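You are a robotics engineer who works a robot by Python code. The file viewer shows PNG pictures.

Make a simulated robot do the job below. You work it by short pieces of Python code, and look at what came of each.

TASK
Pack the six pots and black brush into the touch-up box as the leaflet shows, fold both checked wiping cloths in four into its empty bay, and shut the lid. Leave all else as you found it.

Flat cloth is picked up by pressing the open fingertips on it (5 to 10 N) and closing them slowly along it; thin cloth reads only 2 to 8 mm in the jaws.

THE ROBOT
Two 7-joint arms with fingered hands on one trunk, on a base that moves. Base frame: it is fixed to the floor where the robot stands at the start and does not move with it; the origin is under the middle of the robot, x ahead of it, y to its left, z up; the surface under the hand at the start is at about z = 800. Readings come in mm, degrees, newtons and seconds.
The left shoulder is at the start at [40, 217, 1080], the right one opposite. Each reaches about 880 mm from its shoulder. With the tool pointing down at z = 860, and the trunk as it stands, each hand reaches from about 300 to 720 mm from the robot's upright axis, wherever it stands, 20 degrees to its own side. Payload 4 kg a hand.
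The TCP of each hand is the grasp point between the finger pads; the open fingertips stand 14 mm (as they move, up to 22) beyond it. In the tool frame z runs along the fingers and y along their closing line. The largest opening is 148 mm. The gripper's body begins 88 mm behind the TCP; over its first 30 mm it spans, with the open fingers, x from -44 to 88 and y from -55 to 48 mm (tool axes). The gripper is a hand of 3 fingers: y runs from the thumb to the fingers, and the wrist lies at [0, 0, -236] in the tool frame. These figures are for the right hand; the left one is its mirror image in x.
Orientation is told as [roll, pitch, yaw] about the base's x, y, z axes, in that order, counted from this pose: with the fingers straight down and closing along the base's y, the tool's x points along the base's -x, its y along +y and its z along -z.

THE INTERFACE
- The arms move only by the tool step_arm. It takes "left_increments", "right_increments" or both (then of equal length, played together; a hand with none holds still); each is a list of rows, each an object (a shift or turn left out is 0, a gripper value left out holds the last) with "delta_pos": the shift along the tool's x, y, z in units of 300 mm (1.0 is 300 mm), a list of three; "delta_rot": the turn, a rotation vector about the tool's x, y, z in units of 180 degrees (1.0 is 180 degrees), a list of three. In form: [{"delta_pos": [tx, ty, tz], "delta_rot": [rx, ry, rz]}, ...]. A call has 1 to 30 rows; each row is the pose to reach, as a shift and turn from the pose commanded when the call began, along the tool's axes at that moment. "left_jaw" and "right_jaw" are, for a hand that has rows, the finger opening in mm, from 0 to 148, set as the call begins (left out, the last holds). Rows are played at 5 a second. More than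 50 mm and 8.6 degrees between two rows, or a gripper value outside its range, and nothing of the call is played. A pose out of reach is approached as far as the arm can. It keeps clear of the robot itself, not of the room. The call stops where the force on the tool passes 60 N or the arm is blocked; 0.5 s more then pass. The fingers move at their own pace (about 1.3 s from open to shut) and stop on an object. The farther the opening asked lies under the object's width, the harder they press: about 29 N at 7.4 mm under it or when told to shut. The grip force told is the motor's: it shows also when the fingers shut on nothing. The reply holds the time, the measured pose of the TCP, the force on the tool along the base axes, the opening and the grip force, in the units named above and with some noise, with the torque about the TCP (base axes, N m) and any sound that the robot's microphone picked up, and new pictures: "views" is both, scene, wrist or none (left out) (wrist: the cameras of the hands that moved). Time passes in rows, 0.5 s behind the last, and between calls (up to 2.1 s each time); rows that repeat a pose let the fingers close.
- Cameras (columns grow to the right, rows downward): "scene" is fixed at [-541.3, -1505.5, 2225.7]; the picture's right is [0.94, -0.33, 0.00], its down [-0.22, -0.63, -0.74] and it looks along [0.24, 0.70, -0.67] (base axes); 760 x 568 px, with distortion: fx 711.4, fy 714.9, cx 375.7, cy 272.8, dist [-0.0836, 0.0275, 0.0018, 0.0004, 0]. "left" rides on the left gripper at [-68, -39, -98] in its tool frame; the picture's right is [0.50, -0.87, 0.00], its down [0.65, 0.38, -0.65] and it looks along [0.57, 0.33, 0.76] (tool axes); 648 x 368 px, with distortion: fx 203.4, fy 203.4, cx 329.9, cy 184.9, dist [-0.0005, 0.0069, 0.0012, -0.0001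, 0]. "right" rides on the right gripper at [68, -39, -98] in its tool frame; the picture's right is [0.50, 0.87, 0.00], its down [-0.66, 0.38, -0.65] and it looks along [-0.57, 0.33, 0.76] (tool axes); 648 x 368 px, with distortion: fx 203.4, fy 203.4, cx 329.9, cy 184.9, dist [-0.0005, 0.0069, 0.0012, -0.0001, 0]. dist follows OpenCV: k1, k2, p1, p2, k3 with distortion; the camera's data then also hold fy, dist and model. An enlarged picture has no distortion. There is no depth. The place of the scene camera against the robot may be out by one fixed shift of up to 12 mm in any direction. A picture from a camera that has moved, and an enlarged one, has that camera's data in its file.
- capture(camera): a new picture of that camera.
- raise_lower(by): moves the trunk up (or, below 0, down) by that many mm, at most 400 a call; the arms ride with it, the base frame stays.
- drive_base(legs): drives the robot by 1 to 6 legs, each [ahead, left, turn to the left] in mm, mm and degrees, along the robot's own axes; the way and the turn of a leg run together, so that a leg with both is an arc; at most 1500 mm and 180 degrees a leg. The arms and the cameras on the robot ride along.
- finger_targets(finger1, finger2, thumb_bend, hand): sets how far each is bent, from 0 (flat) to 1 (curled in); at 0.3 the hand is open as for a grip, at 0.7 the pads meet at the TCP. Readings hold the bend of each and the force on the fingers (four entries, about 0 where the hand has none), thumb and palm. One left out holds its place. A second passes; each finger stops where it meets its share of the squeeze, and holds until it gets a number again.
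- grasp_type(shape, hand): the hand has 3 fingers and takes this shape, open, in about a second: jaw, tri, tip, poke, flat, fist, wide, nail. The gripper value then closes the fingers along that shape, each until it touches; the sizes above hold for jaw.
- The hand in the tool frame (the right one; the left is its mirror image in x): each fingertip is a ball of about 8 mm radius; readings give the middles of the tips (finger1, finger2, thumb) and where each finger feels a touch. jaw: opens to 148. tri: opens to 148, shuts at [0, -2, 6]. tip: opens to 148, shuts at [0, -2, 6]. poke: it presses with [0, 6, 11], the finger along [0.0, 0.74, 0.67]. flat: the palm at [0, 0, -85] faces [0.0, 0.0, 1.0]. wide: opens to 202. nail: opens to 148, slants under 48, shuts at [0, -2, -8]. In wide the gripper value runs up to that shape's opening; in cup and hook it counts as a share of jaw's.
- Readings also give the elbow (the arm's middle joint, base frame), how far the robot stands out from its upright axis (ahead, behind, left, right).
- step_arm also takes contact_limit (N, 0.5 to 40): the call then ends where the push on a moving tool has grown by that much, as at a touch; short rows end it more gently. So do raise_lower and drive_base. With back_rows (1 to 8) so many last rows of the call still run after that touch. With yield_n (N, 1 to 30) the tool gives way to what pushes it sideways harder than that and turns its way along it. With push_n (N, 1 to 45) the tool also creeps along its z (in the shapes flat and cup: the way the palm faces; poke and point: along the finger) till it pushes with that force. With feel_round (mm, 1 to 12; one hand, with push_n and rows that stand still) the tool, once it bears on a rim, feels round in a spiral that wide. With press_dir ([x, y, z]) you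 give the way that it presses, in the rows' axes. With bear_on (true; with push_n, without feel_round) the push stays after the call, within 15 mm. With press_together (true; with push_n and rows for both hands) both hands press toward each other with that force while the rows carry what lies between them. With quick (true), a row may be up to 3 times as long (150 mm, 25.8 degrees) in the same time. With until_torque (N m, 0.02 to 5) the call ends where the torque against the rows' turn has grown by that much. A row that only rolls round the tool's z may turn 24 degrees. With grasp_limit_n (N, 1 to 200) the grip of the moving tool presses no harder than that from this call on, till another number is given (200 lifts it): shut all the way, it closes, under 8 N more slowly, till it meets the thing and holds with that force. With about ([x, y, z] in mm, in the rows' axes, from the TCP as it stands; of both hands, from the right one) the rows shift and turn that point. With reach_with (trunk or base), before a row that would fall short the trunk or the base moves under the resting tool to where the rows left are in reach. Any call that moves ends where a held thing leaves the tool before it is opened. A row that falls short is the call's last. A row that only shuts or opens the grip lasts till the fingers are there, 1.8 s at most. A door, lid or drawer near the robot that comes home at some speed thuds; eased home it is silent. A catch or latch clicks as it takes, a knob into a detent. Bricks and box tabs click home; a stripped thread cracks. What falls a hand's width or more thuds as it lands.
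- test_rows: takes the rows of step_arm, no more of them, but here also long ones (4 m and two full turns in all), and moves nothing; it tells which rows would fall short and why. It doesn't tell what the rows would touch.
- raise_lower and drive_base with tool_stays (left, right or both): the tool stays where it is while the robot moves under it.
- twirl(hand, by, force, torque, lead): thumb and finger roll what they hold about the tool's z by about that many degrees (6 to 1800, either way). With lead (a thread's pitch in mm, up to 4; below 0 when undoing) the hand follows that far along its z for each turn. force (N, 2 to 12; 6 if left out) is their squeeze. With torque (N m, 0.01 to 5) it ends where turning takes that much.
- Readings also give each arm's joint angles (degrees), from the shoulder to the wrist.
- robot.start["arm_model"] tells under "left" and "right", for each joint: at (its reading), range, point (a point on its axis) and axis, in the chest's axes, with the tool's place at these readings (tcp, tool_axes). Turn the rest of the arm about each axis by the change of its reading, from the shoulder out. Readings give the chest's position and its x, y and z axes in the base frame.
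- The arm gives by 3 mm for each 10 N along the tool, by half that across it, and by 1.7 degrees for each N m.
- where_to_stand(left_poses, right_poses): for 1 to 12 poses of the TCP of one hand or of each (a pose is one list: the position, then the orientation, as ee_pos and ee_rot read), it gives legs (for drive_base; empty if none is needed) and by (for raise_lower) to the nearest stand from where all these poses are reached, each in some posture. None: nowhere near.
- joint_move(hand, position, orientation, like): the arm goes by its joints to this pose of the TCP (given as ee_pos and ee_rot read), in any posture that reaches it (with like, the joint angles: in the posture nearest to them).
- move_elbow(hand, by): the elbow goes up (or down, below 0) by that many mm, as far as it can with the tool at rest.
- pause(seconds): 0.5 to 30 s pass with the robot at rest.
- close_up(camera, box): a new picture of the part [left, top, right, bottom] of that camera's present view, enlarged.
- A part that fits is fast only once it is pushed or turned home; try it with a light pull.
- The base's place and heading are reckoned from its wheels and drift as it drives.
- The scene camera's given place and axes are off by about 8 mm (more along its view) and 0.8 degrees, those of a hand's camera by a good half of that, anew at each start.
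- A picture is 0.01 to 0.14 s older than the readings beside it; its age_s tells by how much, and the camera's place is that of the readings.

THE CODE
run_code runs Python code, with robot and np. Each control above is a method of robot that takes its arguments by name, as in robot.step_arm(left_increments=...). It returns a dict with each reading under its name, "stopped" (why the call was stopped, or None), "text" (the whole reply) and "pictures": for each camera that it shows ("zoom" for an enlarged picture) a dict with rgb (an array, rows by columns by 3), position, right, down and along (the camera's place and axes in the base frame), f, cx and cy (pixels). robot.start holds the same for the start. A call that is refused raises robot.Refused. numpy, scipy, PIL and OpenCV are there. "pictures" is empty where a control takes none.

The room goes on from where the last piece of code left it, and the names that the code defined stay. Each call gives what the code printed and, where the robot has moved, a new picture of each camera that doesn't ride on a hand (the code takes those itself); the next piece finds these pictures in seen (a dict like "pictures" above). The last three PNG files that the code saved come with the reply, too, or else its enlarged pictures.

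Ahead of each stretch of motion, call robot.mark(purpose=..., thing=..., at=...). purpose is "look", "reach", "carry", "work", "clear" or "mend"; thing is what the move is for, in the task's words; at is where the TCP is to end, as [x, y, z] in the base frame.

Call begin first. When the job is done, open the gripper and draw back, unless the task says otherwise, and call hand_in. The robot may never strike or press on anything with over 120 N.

Request:
begin()

```text
The code runs in /workdir/runs/start0.
clock: 0.0
left_ee_pos: [547.4, 242.2, 1115.6]
left_ee_rot: [0.1, -0.2, 0.0]
left_contact_force: [0.0, 0.6, -0.2]
left_moment: [-0.06, -0.01, 0.0]
left_finger_gap: 147.8
left_grasp_force: 0.0
left_shape: jaw
left_bend: [0.3, 0.3, 0.3]
left_finger forces: [0.1, 0.0, 0.0, 0.0, 0.0, 0.0]
left_fingertips: [[-70.4, 40.5, 6.5], [70.8, 40.9, 5.8], [0.3, -82.2, 5.8]]
left_joint angles: [126.9, 27.3, -112.9, 61.8, -104.8, 127.6, -104.4]
left_elbow: [317.6, 360.2, 1275.4]
right_ee_pos: [467.7, -255.9, 1163.4]
right_ee_rot: [0.0, -0.2, -0.1]
right_contact_force: [0.3, 1.5, -0.4]
right_moment: [0.03, 0.0, 0.05]
right_finger_gap: 147.8
right_grasp_force: 0.0
right_shape: jaw
right_bend: [0.3, 0.3, 0.3]
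right_finger forces: [0.0, 0.0, 0.1, 0.0, 0.0, 0.0]
right_fingertips: [[70.5, 40.8, 6.4], [-71.1, 41.1, 5.7], [-0.1, -83.0, 5.6]]
right_joint angles: [133.2, 36.1, -104.7, 77.3, -112.5, 140.5, 77.8]
right_elbow: [271.0, -408.4, 1288.1]
trunk travel left (down, up): [-250.0, 256.0]
robot x, y, heading: [2.4, 1.5, 0.1]
stands out: [642.0, 279.0, 436.0, 485.0]
chest position: [-11.1, -0.4, 1081.8]
chest axes: [[0.9999, -0.0002, 0.0102], [0.0002, 1.0, 0.0007], [-0.0102, -0.0007, 0.9999]]
at 0 s; pictures: scene
```

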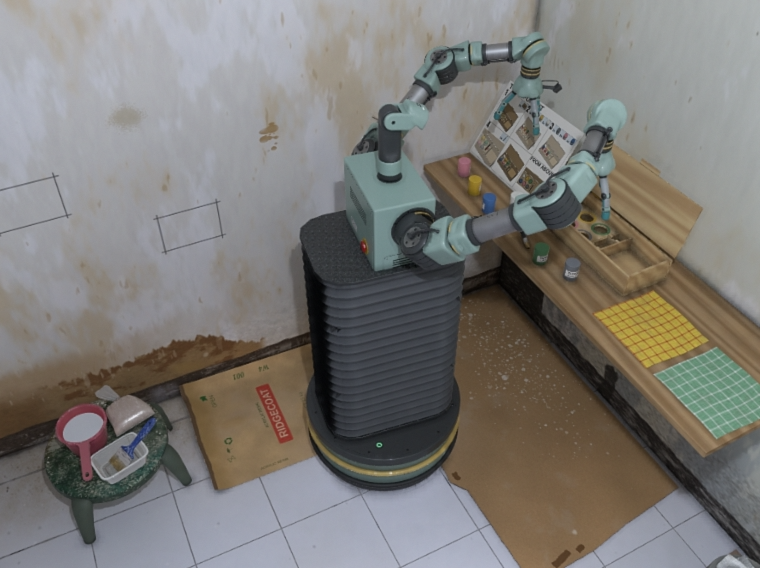

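```python
import numpy as np, cv2, json
from PIL import Image
print(robot.start.keys())
print(robot.start['arm_model'])
pics={}
for c in ['left','right']:
    r=robot.capture(camera=c); p=r['pictures'][c]; pics[c]=p
    print({k:v for k,v in p.items() if k!='rgb'})
    Image.fromarray(p['rgb']).resize((1296,736),Image.LANCZOS).save(f'{c}0.png')
r=robot.close_up(camera='scene',box=[410,60,760,470]); p=r['pictures']['zoom']; print({k:v for k,v in p.items() if k!='rgb'}, p['rgb'].shape)
Image.fromarray(p['rgb']).save('z0.png')
```

```text
dict_keys(['stopped', 'text', 'clock', 'left_ee_pos', 'left_ee_rot', 'left_contact_force', 'left_moment', 'left_finger_gap', 'left_grasp_force', 'left_shape', 'left_bend', 'left_finger forces', 'left_fingertips', 'left_joint angles', 'left_elbow', 'right_ee_pos', 'right_ee_rot', 'right_contact_force', 'right_moment', 'right_finger_gap', 'right_grasp_force', 'right_shape', 'right_bend', 'right_finger forces', 'right_fingertips', 'right_joint angles', 'right_elbow', 'trunk travel left (down, up)', 'robot x, y, heading', 'stands out', 'chest position', 'chest axes', 'pictures', 'arm_model'])
{'left': {'at': [126.88, 27.28, -112.88, 61.81, -104.79, 127.65, -104.41], 'range': [[-66.0, 170.0], [-23.0, 147.0], [-147.0, 147.0], [2.0, 144.0], [-164.0, 164.0], [-164.0, 164.0], [-172.0, 172.0]], 'point': [[51.1, 147.2, -1.8], [51.1, 217.3, -1.9], [129.6, 267.6, 55.7], [329.8, 360.3, 188.3], [415.5, 339.2, 220.3], [574.4, 243.8, 256.7], [573.4, 243.8, 201.7]], 'axis': [[0.0, -1.0, 0.0007], [-0.5919, 0.0006, 0.806], [-0.7163, -0.4588, -0.5258], [0.4017, 0.3449, -0.8483], [-0.8412, 0.505, -0.193], [-0.2066, 0.8388, 0.5038], [0.0177, 0.0002, 0.9998]], 'slides': [False, False, False, False, False, False, False], 'tcp': [570.2, 243.7, 21.1], 'tool_axes':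 [[-0.9998, 0.0, 0.0177], [-0.0001, 1.0, -0.0002], [-0.0177, -0.0002, -0.9998]]}, 'right': {'at': [133.17, 36.07, -104.66, 77.27, -112.49, 140.46, 77.78], 'range': [[-66.0, 170.0], [-23.0, 147.0], [-147.0, 147.0], [2.0, 144.0], [-164.0, 164.0], [-164.0, 164.0], [-172.0, 172.0]], 'point': [[51.1, -145.6, -1.6], [51.1, -215.8, -1.5], [116.3, -280.2, 58.4], [286.2, -407.1, 204.4], [362.6, -373.3, 247.0], [496.2, -253.7, 306.4], [495.1, -253.7, 251.4]], 'axis': [[0.0, -1.0, 0.0007], [0.6767, -0.0005, -0.7363], [0.5952, -0.5883, 0.5474], [-0.545, 0.2051, 0.8129], [0.7072, 0.6333, 0.3143], [0.1739, 0.8458, -0.5043], [-0.0187, -0.0009, -0.9998]], 'slides': [False, False, False, False, False, False, False], 'tcp': [491.8, -253.9, 70.8], 'tool_axes': [[-0.9998, 0.0001, 0.0187], [0.0001, 1.0, -0.0009], [-0.0187, -0.0009, -0.9998]]}}
{'position': array([ 615.4,  201.7, 1213.1]), 'right': array([-4.988e-01, -8.668e-01, -7.000e-04]), 'down': array([-0.6565,  0.3773,  0.6532]), 'along': array([-0.5659,  0.3261, -0.7572]), 'f': 203.4, 'cx': 329.9, 'cy': 184.9, 'fy': 203.4, 'dist': array([-0.0005,  0.0069,  0.0012, -0.0001,  0.    ]), 'model': 'radial', 'age_s': 0.048}
{'position': array([ 399.3, -294.6, 1259.4]), 'right': array([-4.999e-01,  8.660e-01, -7.000e-04]), 'down': array([0.6529, 0.3773, 0.6568]), 'along': array([ 0.5691,  0.328 , -0.754 ]), 'f': 203.4, 'cx': 329.9, 'cy': 184.9, 'fy': 203.4, 'dist': array([-0.0005,  0.0069,  0.0012, -0.0001,  0.    ]), 'model': 'radial', 'age_s': 0.021}
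{'position': array([ -541.3, -1505.5,  2225.7]), 'right': array([ 0.9439, -0.3301,  0.    ]), 'down': array([-0.2219, -0.6345, -0.7403]), 'along': array([ 0.2444,  0.6988, -0.6722]), 'f': 962.9, 'cx': 207.6, 'cy': 296.1, 'age_s': 0.08} (568, 760, 3)
at 0 s; pictures: left0.png, right0.png, z0.png
```

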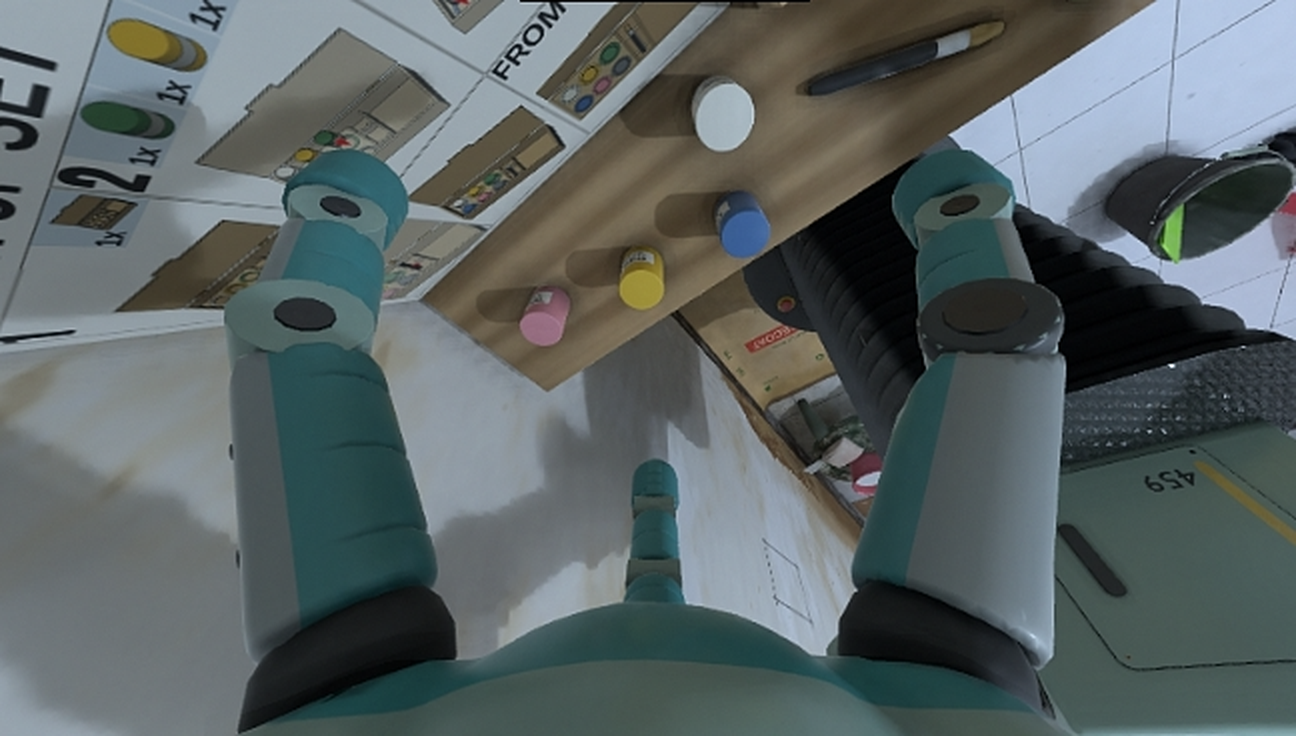

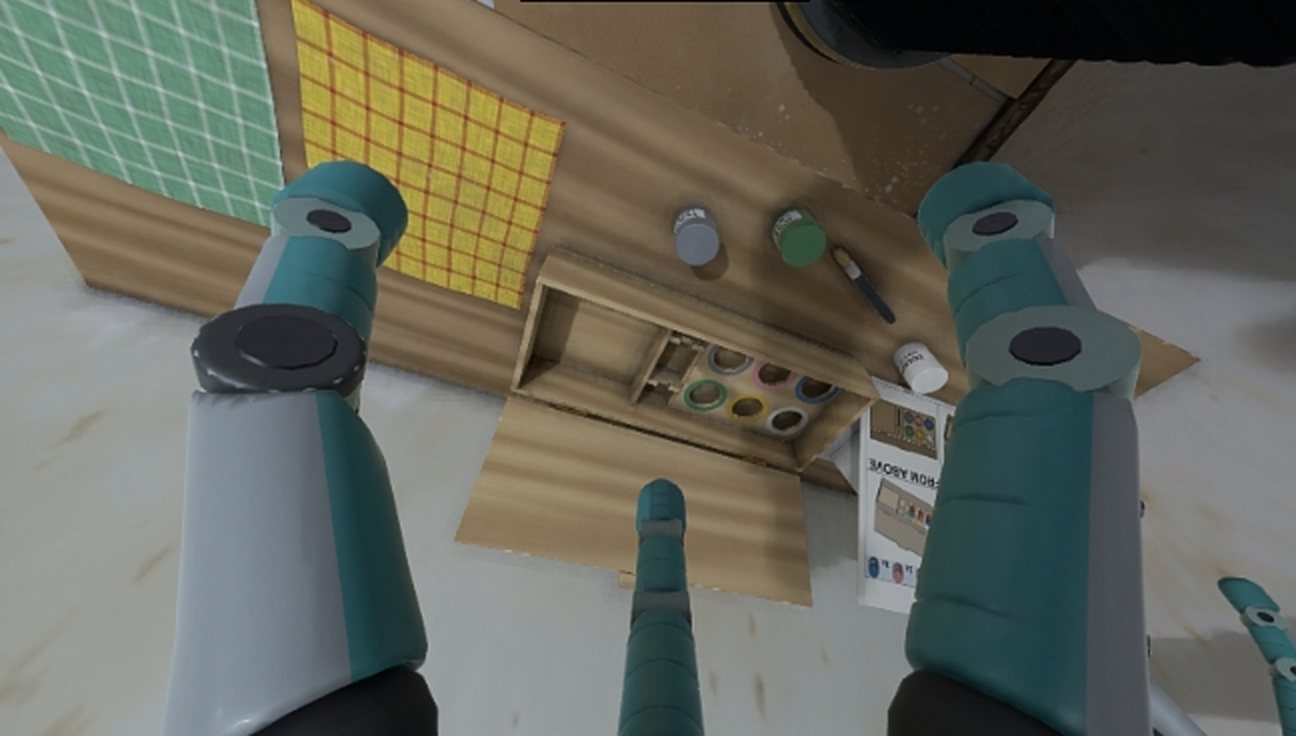

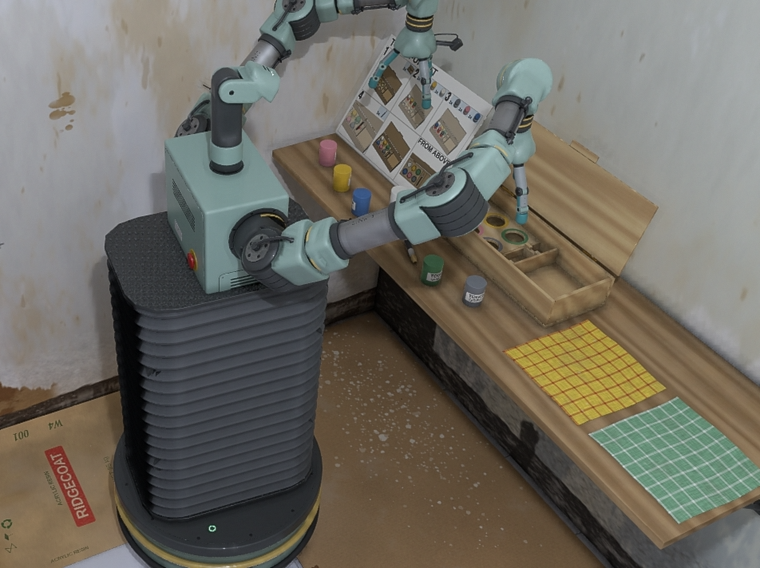

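```python
def zoom(cam,box,name,rot=0):
    r=robot.close_up(camera=cam,box=box); p=r['pictures']['zoom']
    im=Image.fromarray(p['rgb'])
    if rot: im=im.rotate(rot,expand=True,resample=Image.BICUBIC)
    im.save(name); return p
za=zoom('scene',[465,75,595,195],'za.png')
zb=zoom('right',[250,110,450,250],'zb.png',180)
zc=zoom('right',[410,175,490,315],'zc.png',180)
print(za['rgb'].shape,zb['rgb'].shape)
```

```text
(568, 760, 3) (372, 648, 3)
at 0 s; pictures: za.png, zb.png, zc.png
```

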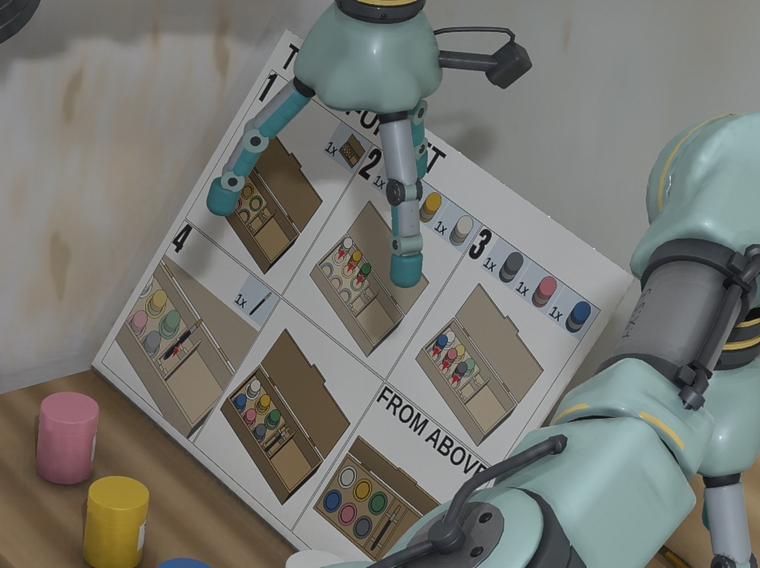

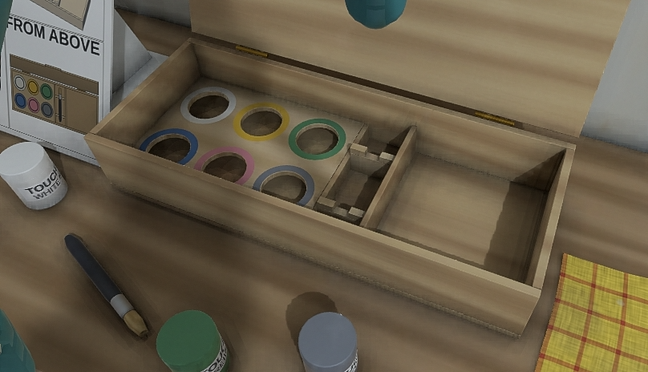

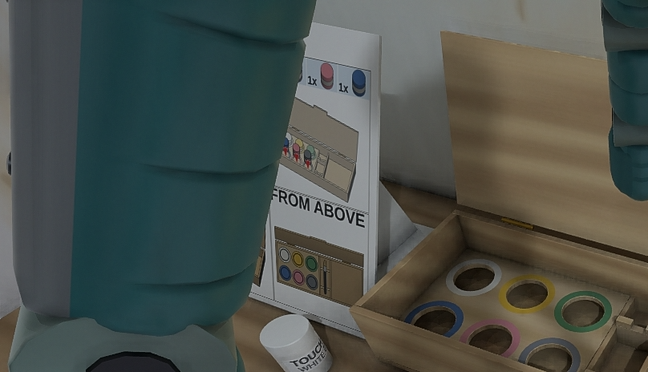

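```python
zd=zoom('left',[0,0,260,180],'zd.png',-90)
ze=zoom('left',[200,0,380,115],'ze.png',-45)
zf=zoom('left',[240,0,520,200],'zf.png')
```

```text
at 0 s; pictures: zd.png, ze.png, zf.png
```

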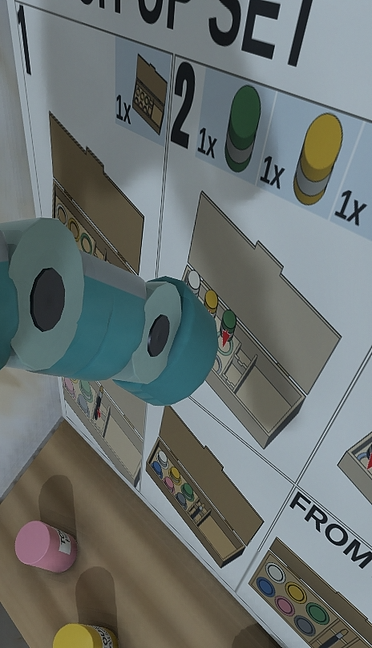

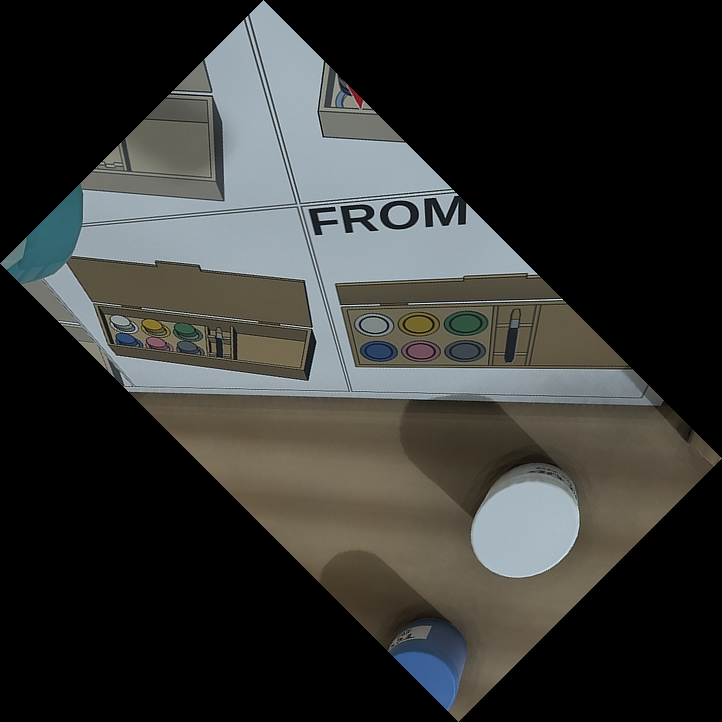

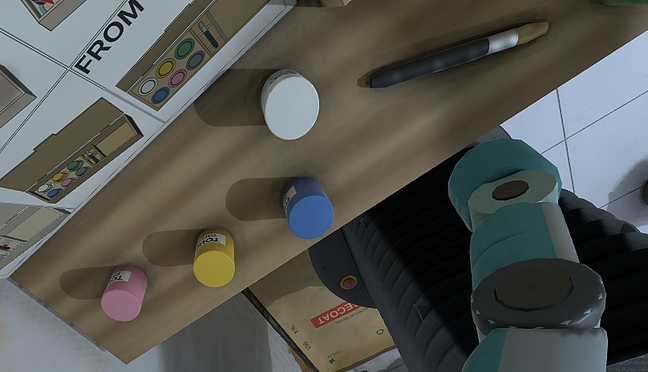

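```python
z1=zoom('left',[265,0,355,60],'za.png',-45)
z2=zoom('scene',[470,115,550,175],'zb.png')
z3=zoom('scene',[515,95,595,155],'zc.png')
```

```text
at 0 s; pictures: za.png, zb.png, zc.png
```

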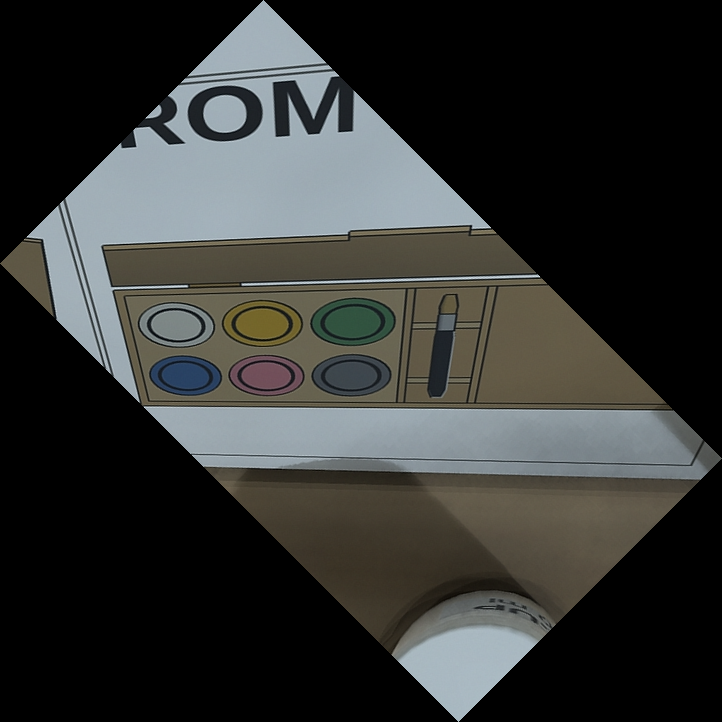

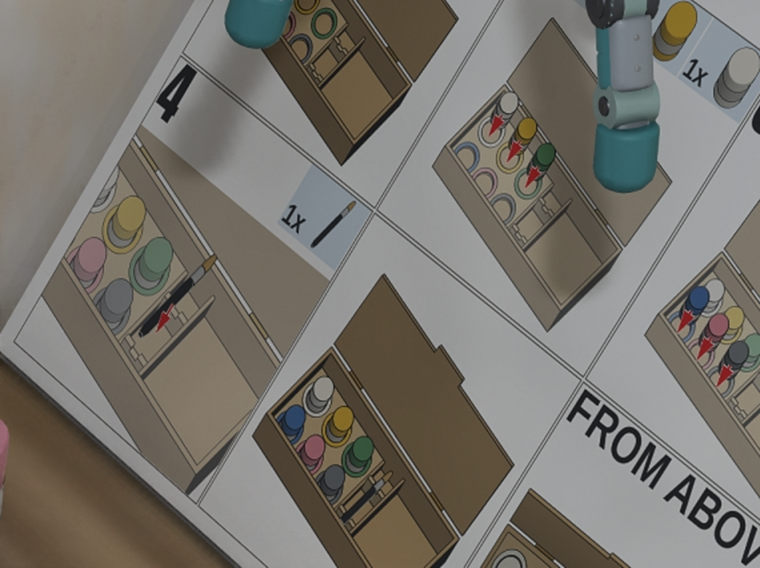

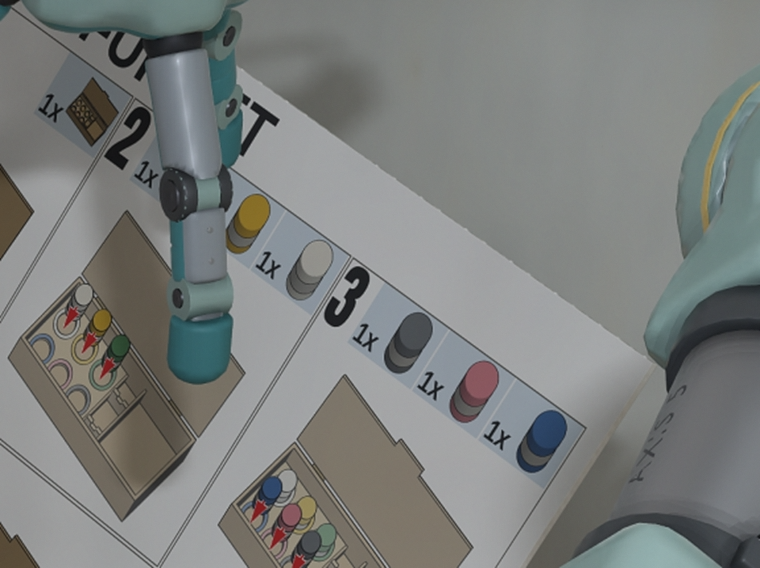

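```python
from scipy.spatial.transform import Rotation as Rot
from PIL import ImageDraw
def ray(p,u,v):
    x=(u-p['cx'])/p['f']; y=(v-p['cy'])/p.get('fy',p['f'])
    if 'dist' in p and p['dist'] is not None:
        K=np.array([[p['f'],0,p['cx']],[0,p.get('fy',p['f']),p['cy']],[0,0,1.]])
        x,y=cv2.undistortPoints(np.array([[[u,v]]],float),K,np.array(p['dist'],float))[0,0]
    d=np.array(p['right'])*x+np.array(p['down'])*y+np.array(p['along'])
    return np.array(p['position'],float),d/np.linalg.norm(d)
def onz(p,u,v,z):
    o,d=ray(p,u,v); return o+d*(z-o[2])/d[2]
def proj(p,X):
    X=np.asarray(X,float); d=X-np.array(p['position'])
    zc=d@np.array(p['along']); x=d@np.array(p['right'])/zc; y=d@np.array(p['down'])/zc
    if 'dist' in p and p['dist'] is not None:
        k1,k2,p1,p2,k3=p['dist']; r2=x*x+y*y; s=1+k1*r2+k2*r2**2+k3*r2**3
        x,y=x*s+2*p1*x*y+p2*(r2+2*x*x), y*s+p1*(r2+2*y*y)+2*p2*x*y
    u=x*p['f']+p['cx']; v=y*p.get('fy',p['f'])+p['cy']
    u=np.where(zc>0,u,-1e4); v=np.where(zc>0,v,-1e4)
    return np.stack([u,v],-1)
def tri(*obs):
    A=np.zeros((3,3)); b=np.zeros(3); R=[]
    for p,u,v in obs:
        o,d=ray(p,u,v); M=np.eye(3)-np.outer(d,d); A+=M; b+=M@o; R.append((o,M))
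    X=np.linalg.solve(A,b)
    return X.round(1),[round(float(np.linalg.norm(M@(X-o))),1) for o,M in R]
def ortho(p,z,xr,yr,s=2.0,name=None,grid=20):
    # picture: up = +x, left = +y
    xs=np.arange(xr[1],xr[0],-1/s); ys=np.arange(yr[1],yr[0],-1/s)
    Y,X=np.meshgrid(ys,xs); P=np.stack([X,Y,np.full_like(X,z)],-1)
    uv=proj(p,P).astype(np.float32)
    im=cv2.remap(p['rgb'],uv[...,0],uv[...,1],cv2.INTER_CUBIC)
    I=Image.fromarray(im); 
    if grid:
        D=ImageDraw.Draw(I,'RGBA')
        for x in range(int(np.ceil(xr[0]/grid))*grid,int(xr[1])+1,grid):
            r=(xr[1]-x)*s; D.line([(0,r),(I.width,r)],fill=(255,255,255,60)); D.text((2,r),str(x),fill=(255,255,0,255))
        for y in range(int(np.ceil(yr[0]/grid))*grid,int(yr[1])+1,grid):
            c=(yr[1]-y)*s; D.line([(c,0),(c,I.height)],fill=(255,255,255,60)); D.text((c+1,2),str(y),fill=(255,255,0,255))
    if name: I.save(name)
    return I
def big(p,name,k=2):
    im=Image.fromarray(p['rgb']); im=im.resize((im.width*k,im.height*k),Image.BICUBIC); im.save(name)
sA=zoom('scene',[560,140,710,310],'sA.png')
rA=zoom('right',[245,115,445,245],'rA.png')
big(rA,'rA.png')
sB=zoom('scene',[440,140,600,290],'sB.png')
```

```text
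at 0 s; pictures: sA.png, rA.png, sB.png
```

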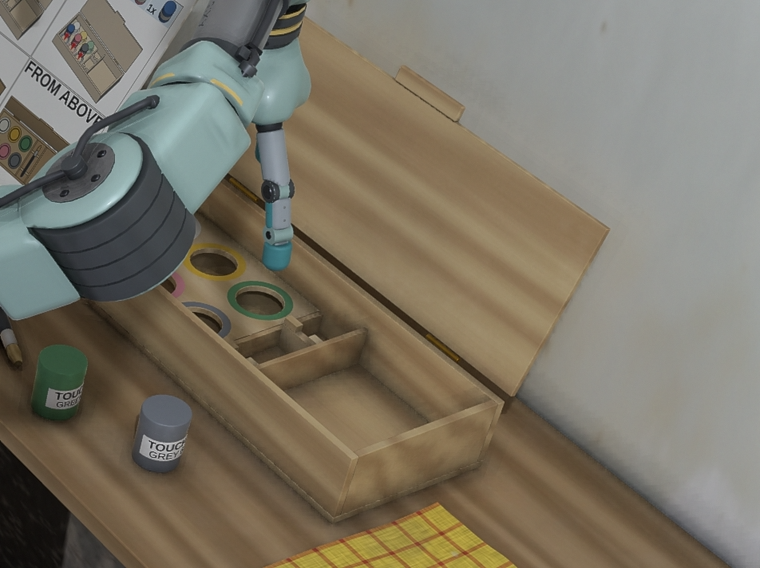

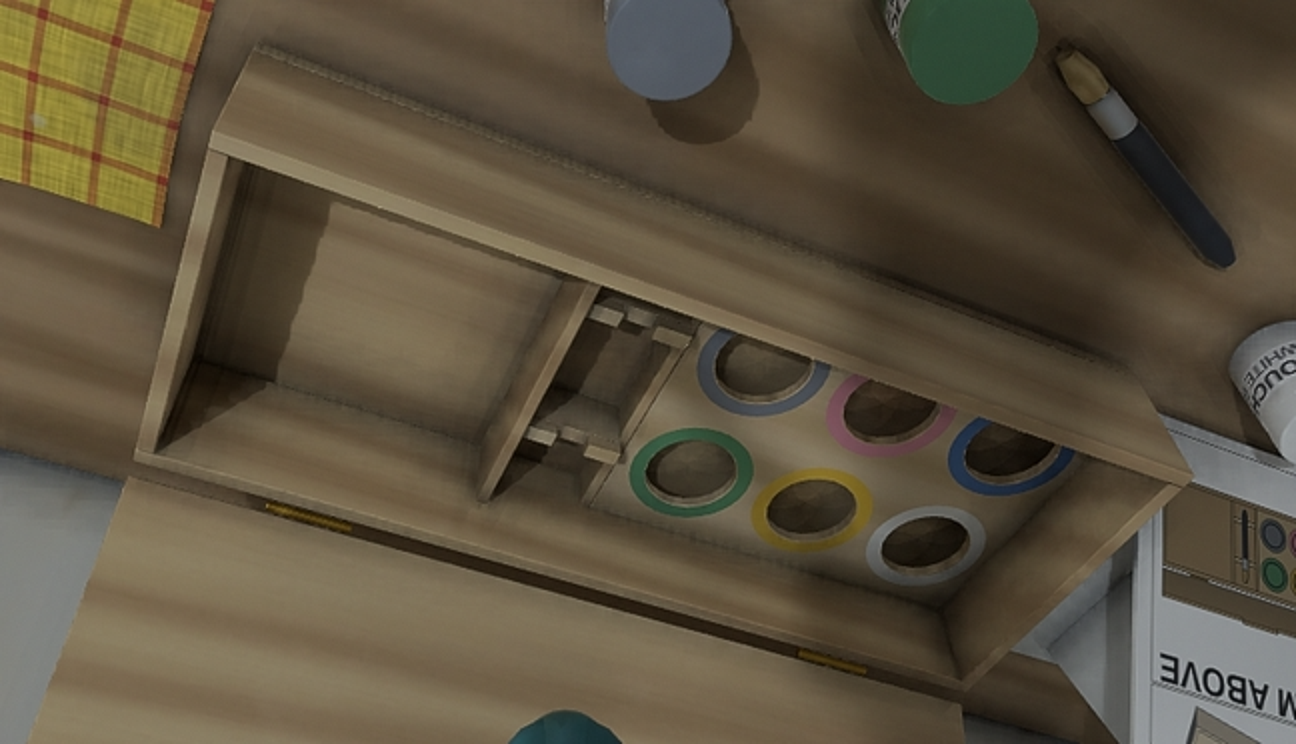

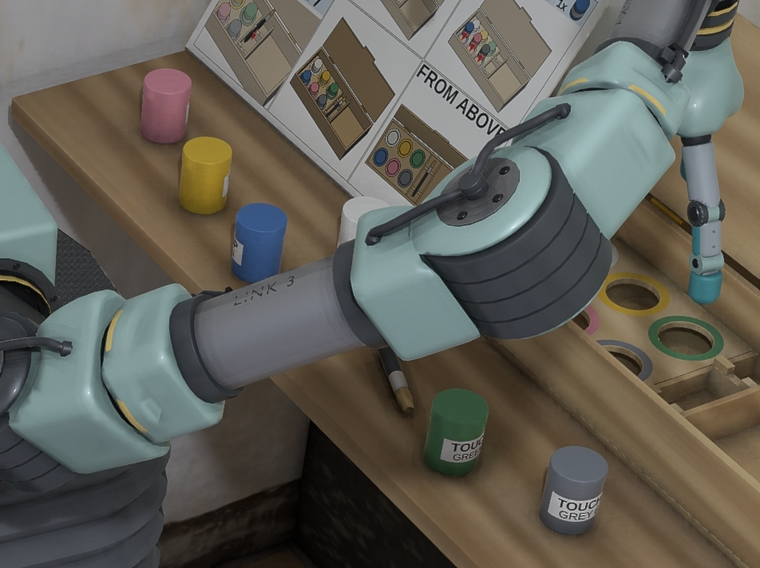

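```python
def h(u,v): return ((u+.5)/2-.5,(v+.5)/2-.5)
for n,a,b in [('FRtop',(355,458),(209,147)),('FRbot',(335,521),(259,44)),('BRtop',(503,402),(134,457)),('cloth',(439,503),(160,226)),('ghole',(260,300),(691,472)),('yhole',(214,262),(812,510)),('gpot',(62,360),(967,38)),('greypot',(166,411),(670,40))]:
    print(n,tri((sA,*a),(rA,*h(*b))))
L=pics['left'];Rr=pics['right']
for n,a,b in [('pink',(167,84),(543,326)),('yel',(207,152),(642,289)),('blue',(261,218),(745,233))]:
    print(n,tri((sB,*a),(L,*h(*b))))
print('white',tri((L,*h(724,118)),(Rr,*h(931,376))))
print('brush end',tri((L,*h(808,89)),(rA,*h(1225,262))))
print('brush tip',tri((L,*h(1004,28)),(rA,*h(1062,47))),tri((sB,409,413),(rA,*h(1062,47))))
print('corner',tri((L,*h(549,390)),(Rr,*h(1200,358))),tri((L,*h(549,390)),(sB,12,98)))
```

```text
FRtop (array([ 679.4, -301.9,  815.9]), [5.0, 5.0])
FRbot (array([ 673.7, -302.1,  736.2]), [1.0, 1.0])
BRtop (array([ 856.2, -279.2,  821.9]), [12.5, 12.5])
cloth (array([ 787.2, -310.8,  735.9]), [6.0, 6.0])
ghole (array([866.9,  85.4, 652.1]), [2.7, 2.7])
yhole (array([939.3, 267.5, 549.7]), [3.7, 3.7])
gpot (array([501.4, -61.1, 795.6]), [16.0, 16.0])
greypot (array([ 567.8, -153.3,  778.9]), [9.1, 9.1])
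pink (array([462.4, 434.7, 821. ]), [19.1, 19.1])
yel (array([446.6, 315.3, 820.5]), [17.4, 17.4])
blue (array([446.4, 199.8, 819.8]), [13.6, 13.6])
white (array([537.1, 190.7, 858. ]), [6.6, 6.6])
brush end (array([514.2, 120.4, 811.6]), [4.3, 4.3])
brush tip (array([476.5, -19.1, 807.6]), [3.6, 3.6]) (array([492.6,  -0.8, 748.2]), [20.1, 20.1])
corner (array([346.1, 536.5, 805.2]), [9.2, 9.2]) (array([348.5, 533. , 770.6]), [19.3, 19.3])
at 0 s; pictures: none, as the robot has not moved
```

```python
S=robot.capture(camera='scene')['pictures']['scene']
ortho(Rr,800,(300,900),(-1000,600),0.9,'oR.png',50)
ortho(L,800,(300,900),(-1000,600),0.9,'oL.png',50)
ortho(S,800,(300,900),(-1000,600),0.9,'oS.png',50)
```

```text
at 0 s; pictures: oR.png, oL.png, oS.png
```

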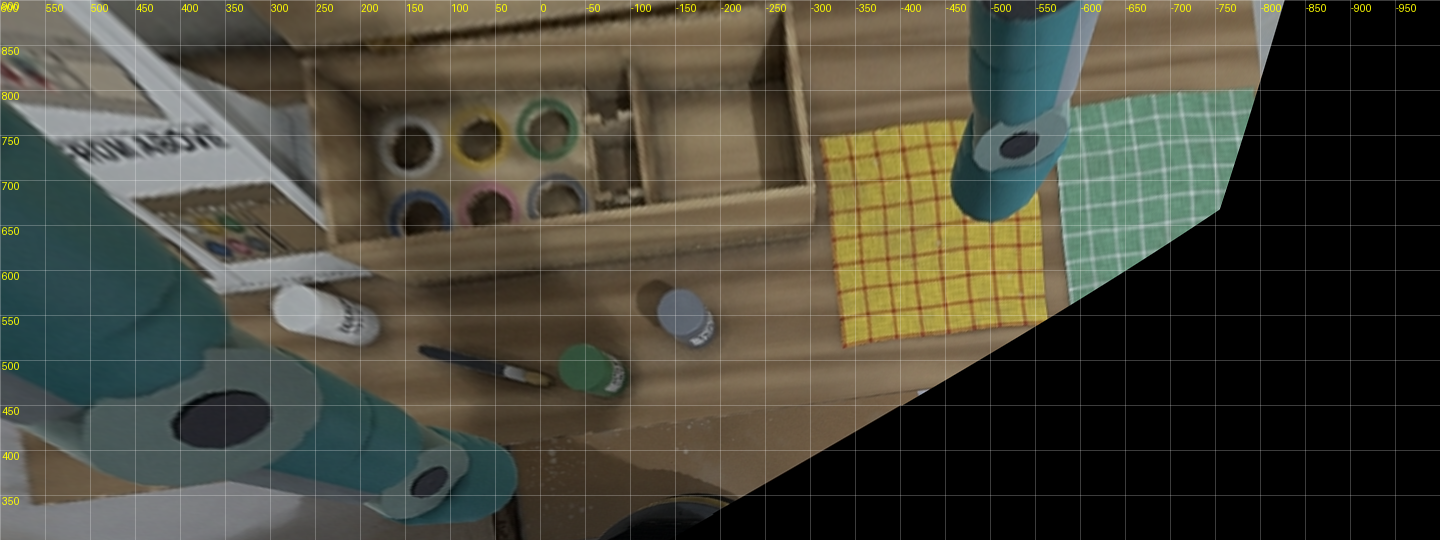

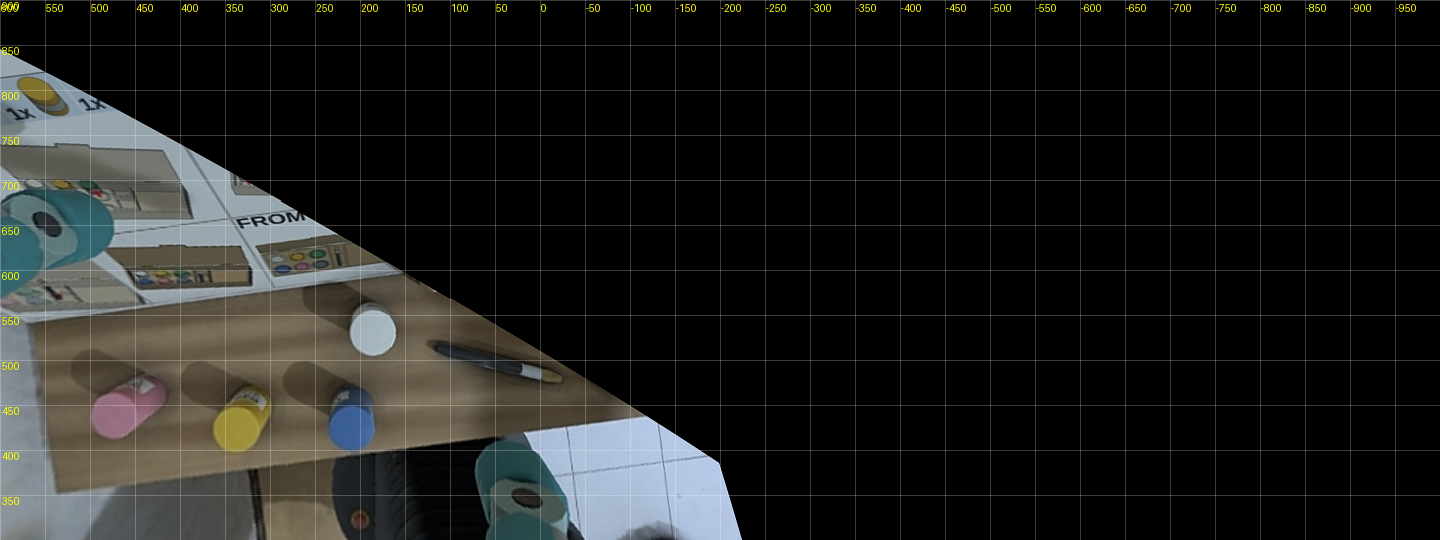

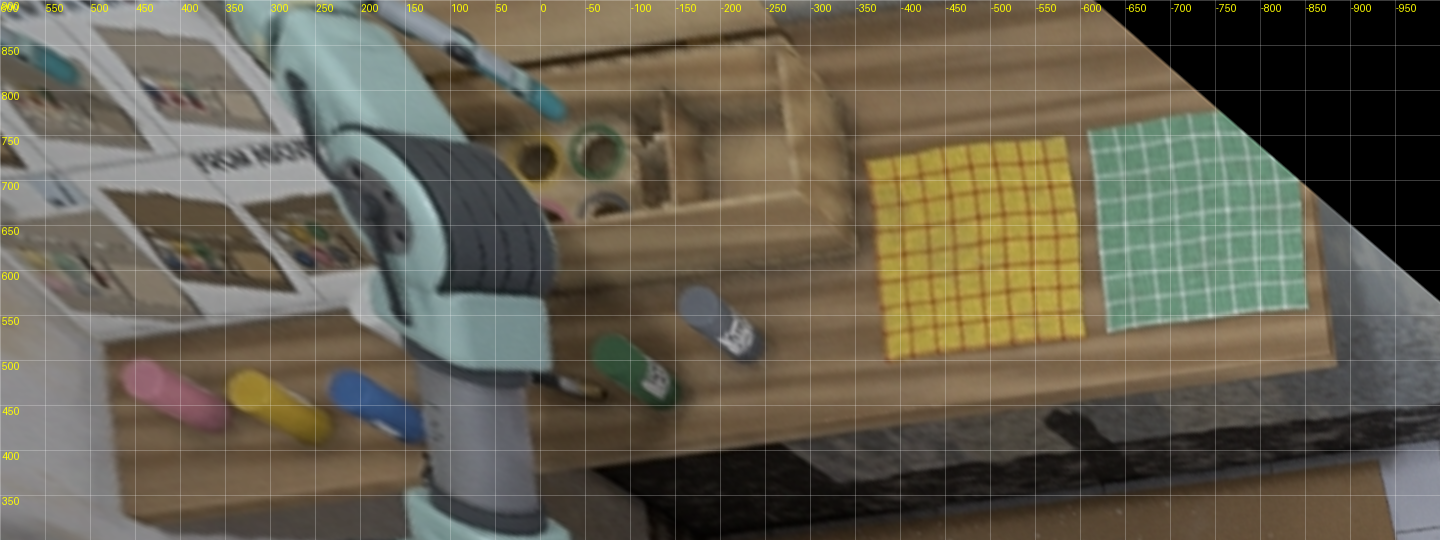

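```python
a=zoom('scene',[280,130,520,310],'za.png')
b=zoom('scene',[440,330,760,568],'zb.png')
c=zoom('left',[440,0,648,140],'zc.png')
print(onz(L,*h(1140,222),0),onz(L,*h(1230,205),250),onz(S,735,562,250))
print('skirting',onz(S,500,283,0),onz(S,690,490,0),onz(S,740,555,0))
print('base rim',onz(S,385,489,30),onz(S,459,410,100),onz(S,305,410,100))
```

```text
[-493.88897488 -797.75718134    0.        ] [-316.38429037 -751.14279784  250.        ] [ 755.16111481 -975.44380226  250.        ]
skirting [783.99442297 554.61309799   0.        ] [ 943.75018197 -633.35153463    0.        ] [ 951.189981   -894.59458945    0.        ]
base rim [ -78.17956846 -278.57991254   30.        ] [ 274.26306802 -102.01406117  100.        ] [-260.63864511   85.1185376   100.        ]
at 0 s; pictures: za.png, zb.png, zc.png
```

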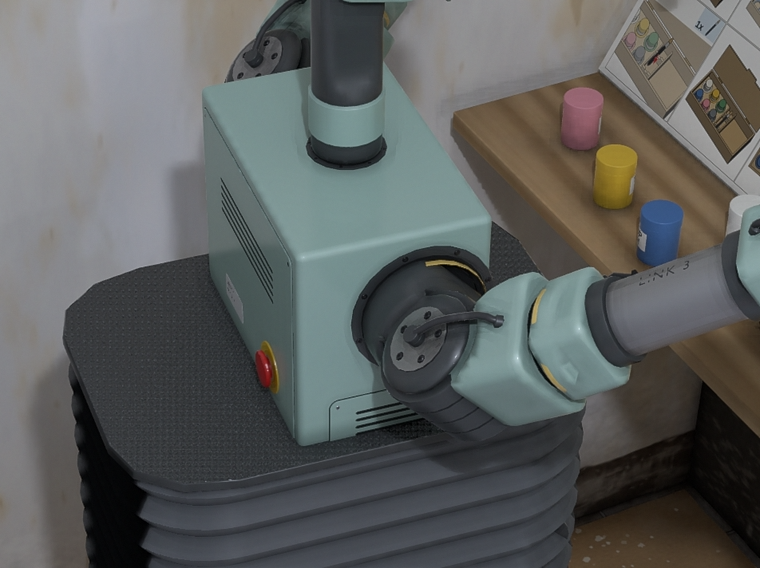

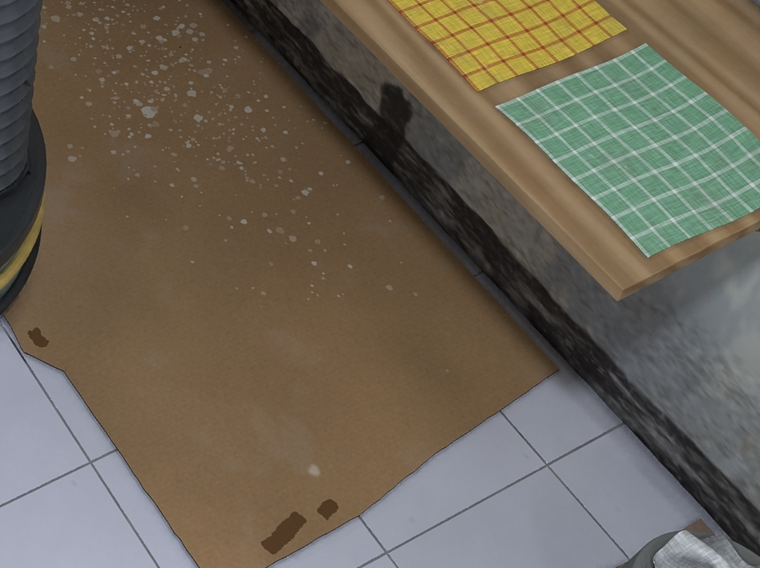

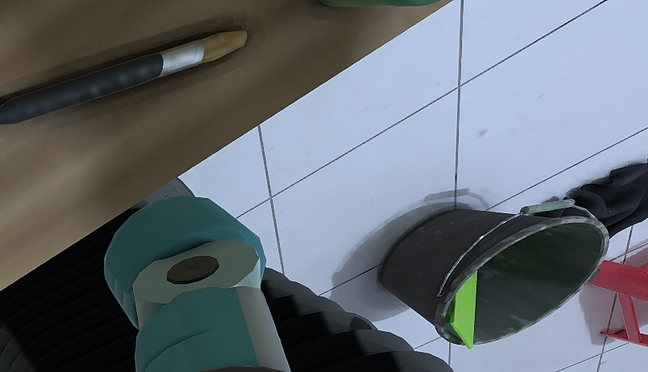

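```python
def Z(cam,box):
    return robot.close_up(camera=cam,box=[int(round(b)) for b in box])['pictures']['zoom']
V0={}
V0['r_holes']=Z('right',[325,160,435,225])
V0['r_pots']=Z('right',[325,90,480,200])
V0['r_leaf']=Z('right',[380,170,520,320])
V0['r_cloth']=Z('right',[0,0,300,170])
V0['r_lid']=Z('right',[215,185,440,315])
V0['l_a']=Z('left',[245,110,400,200])
V0['l_b']=Z('left',[335,0,520,100])
V0['s_leaf']=Z('scene',[460,70,620,200])
big(V0['r_leaf'],'za.png'); big(V0['s_leaf'],'zb.png',1); big(V0['r_holes'],'zc.png')
st=robot.start
```

```text
at 0 s; pictures: za.png, zb.png, zc.png
```

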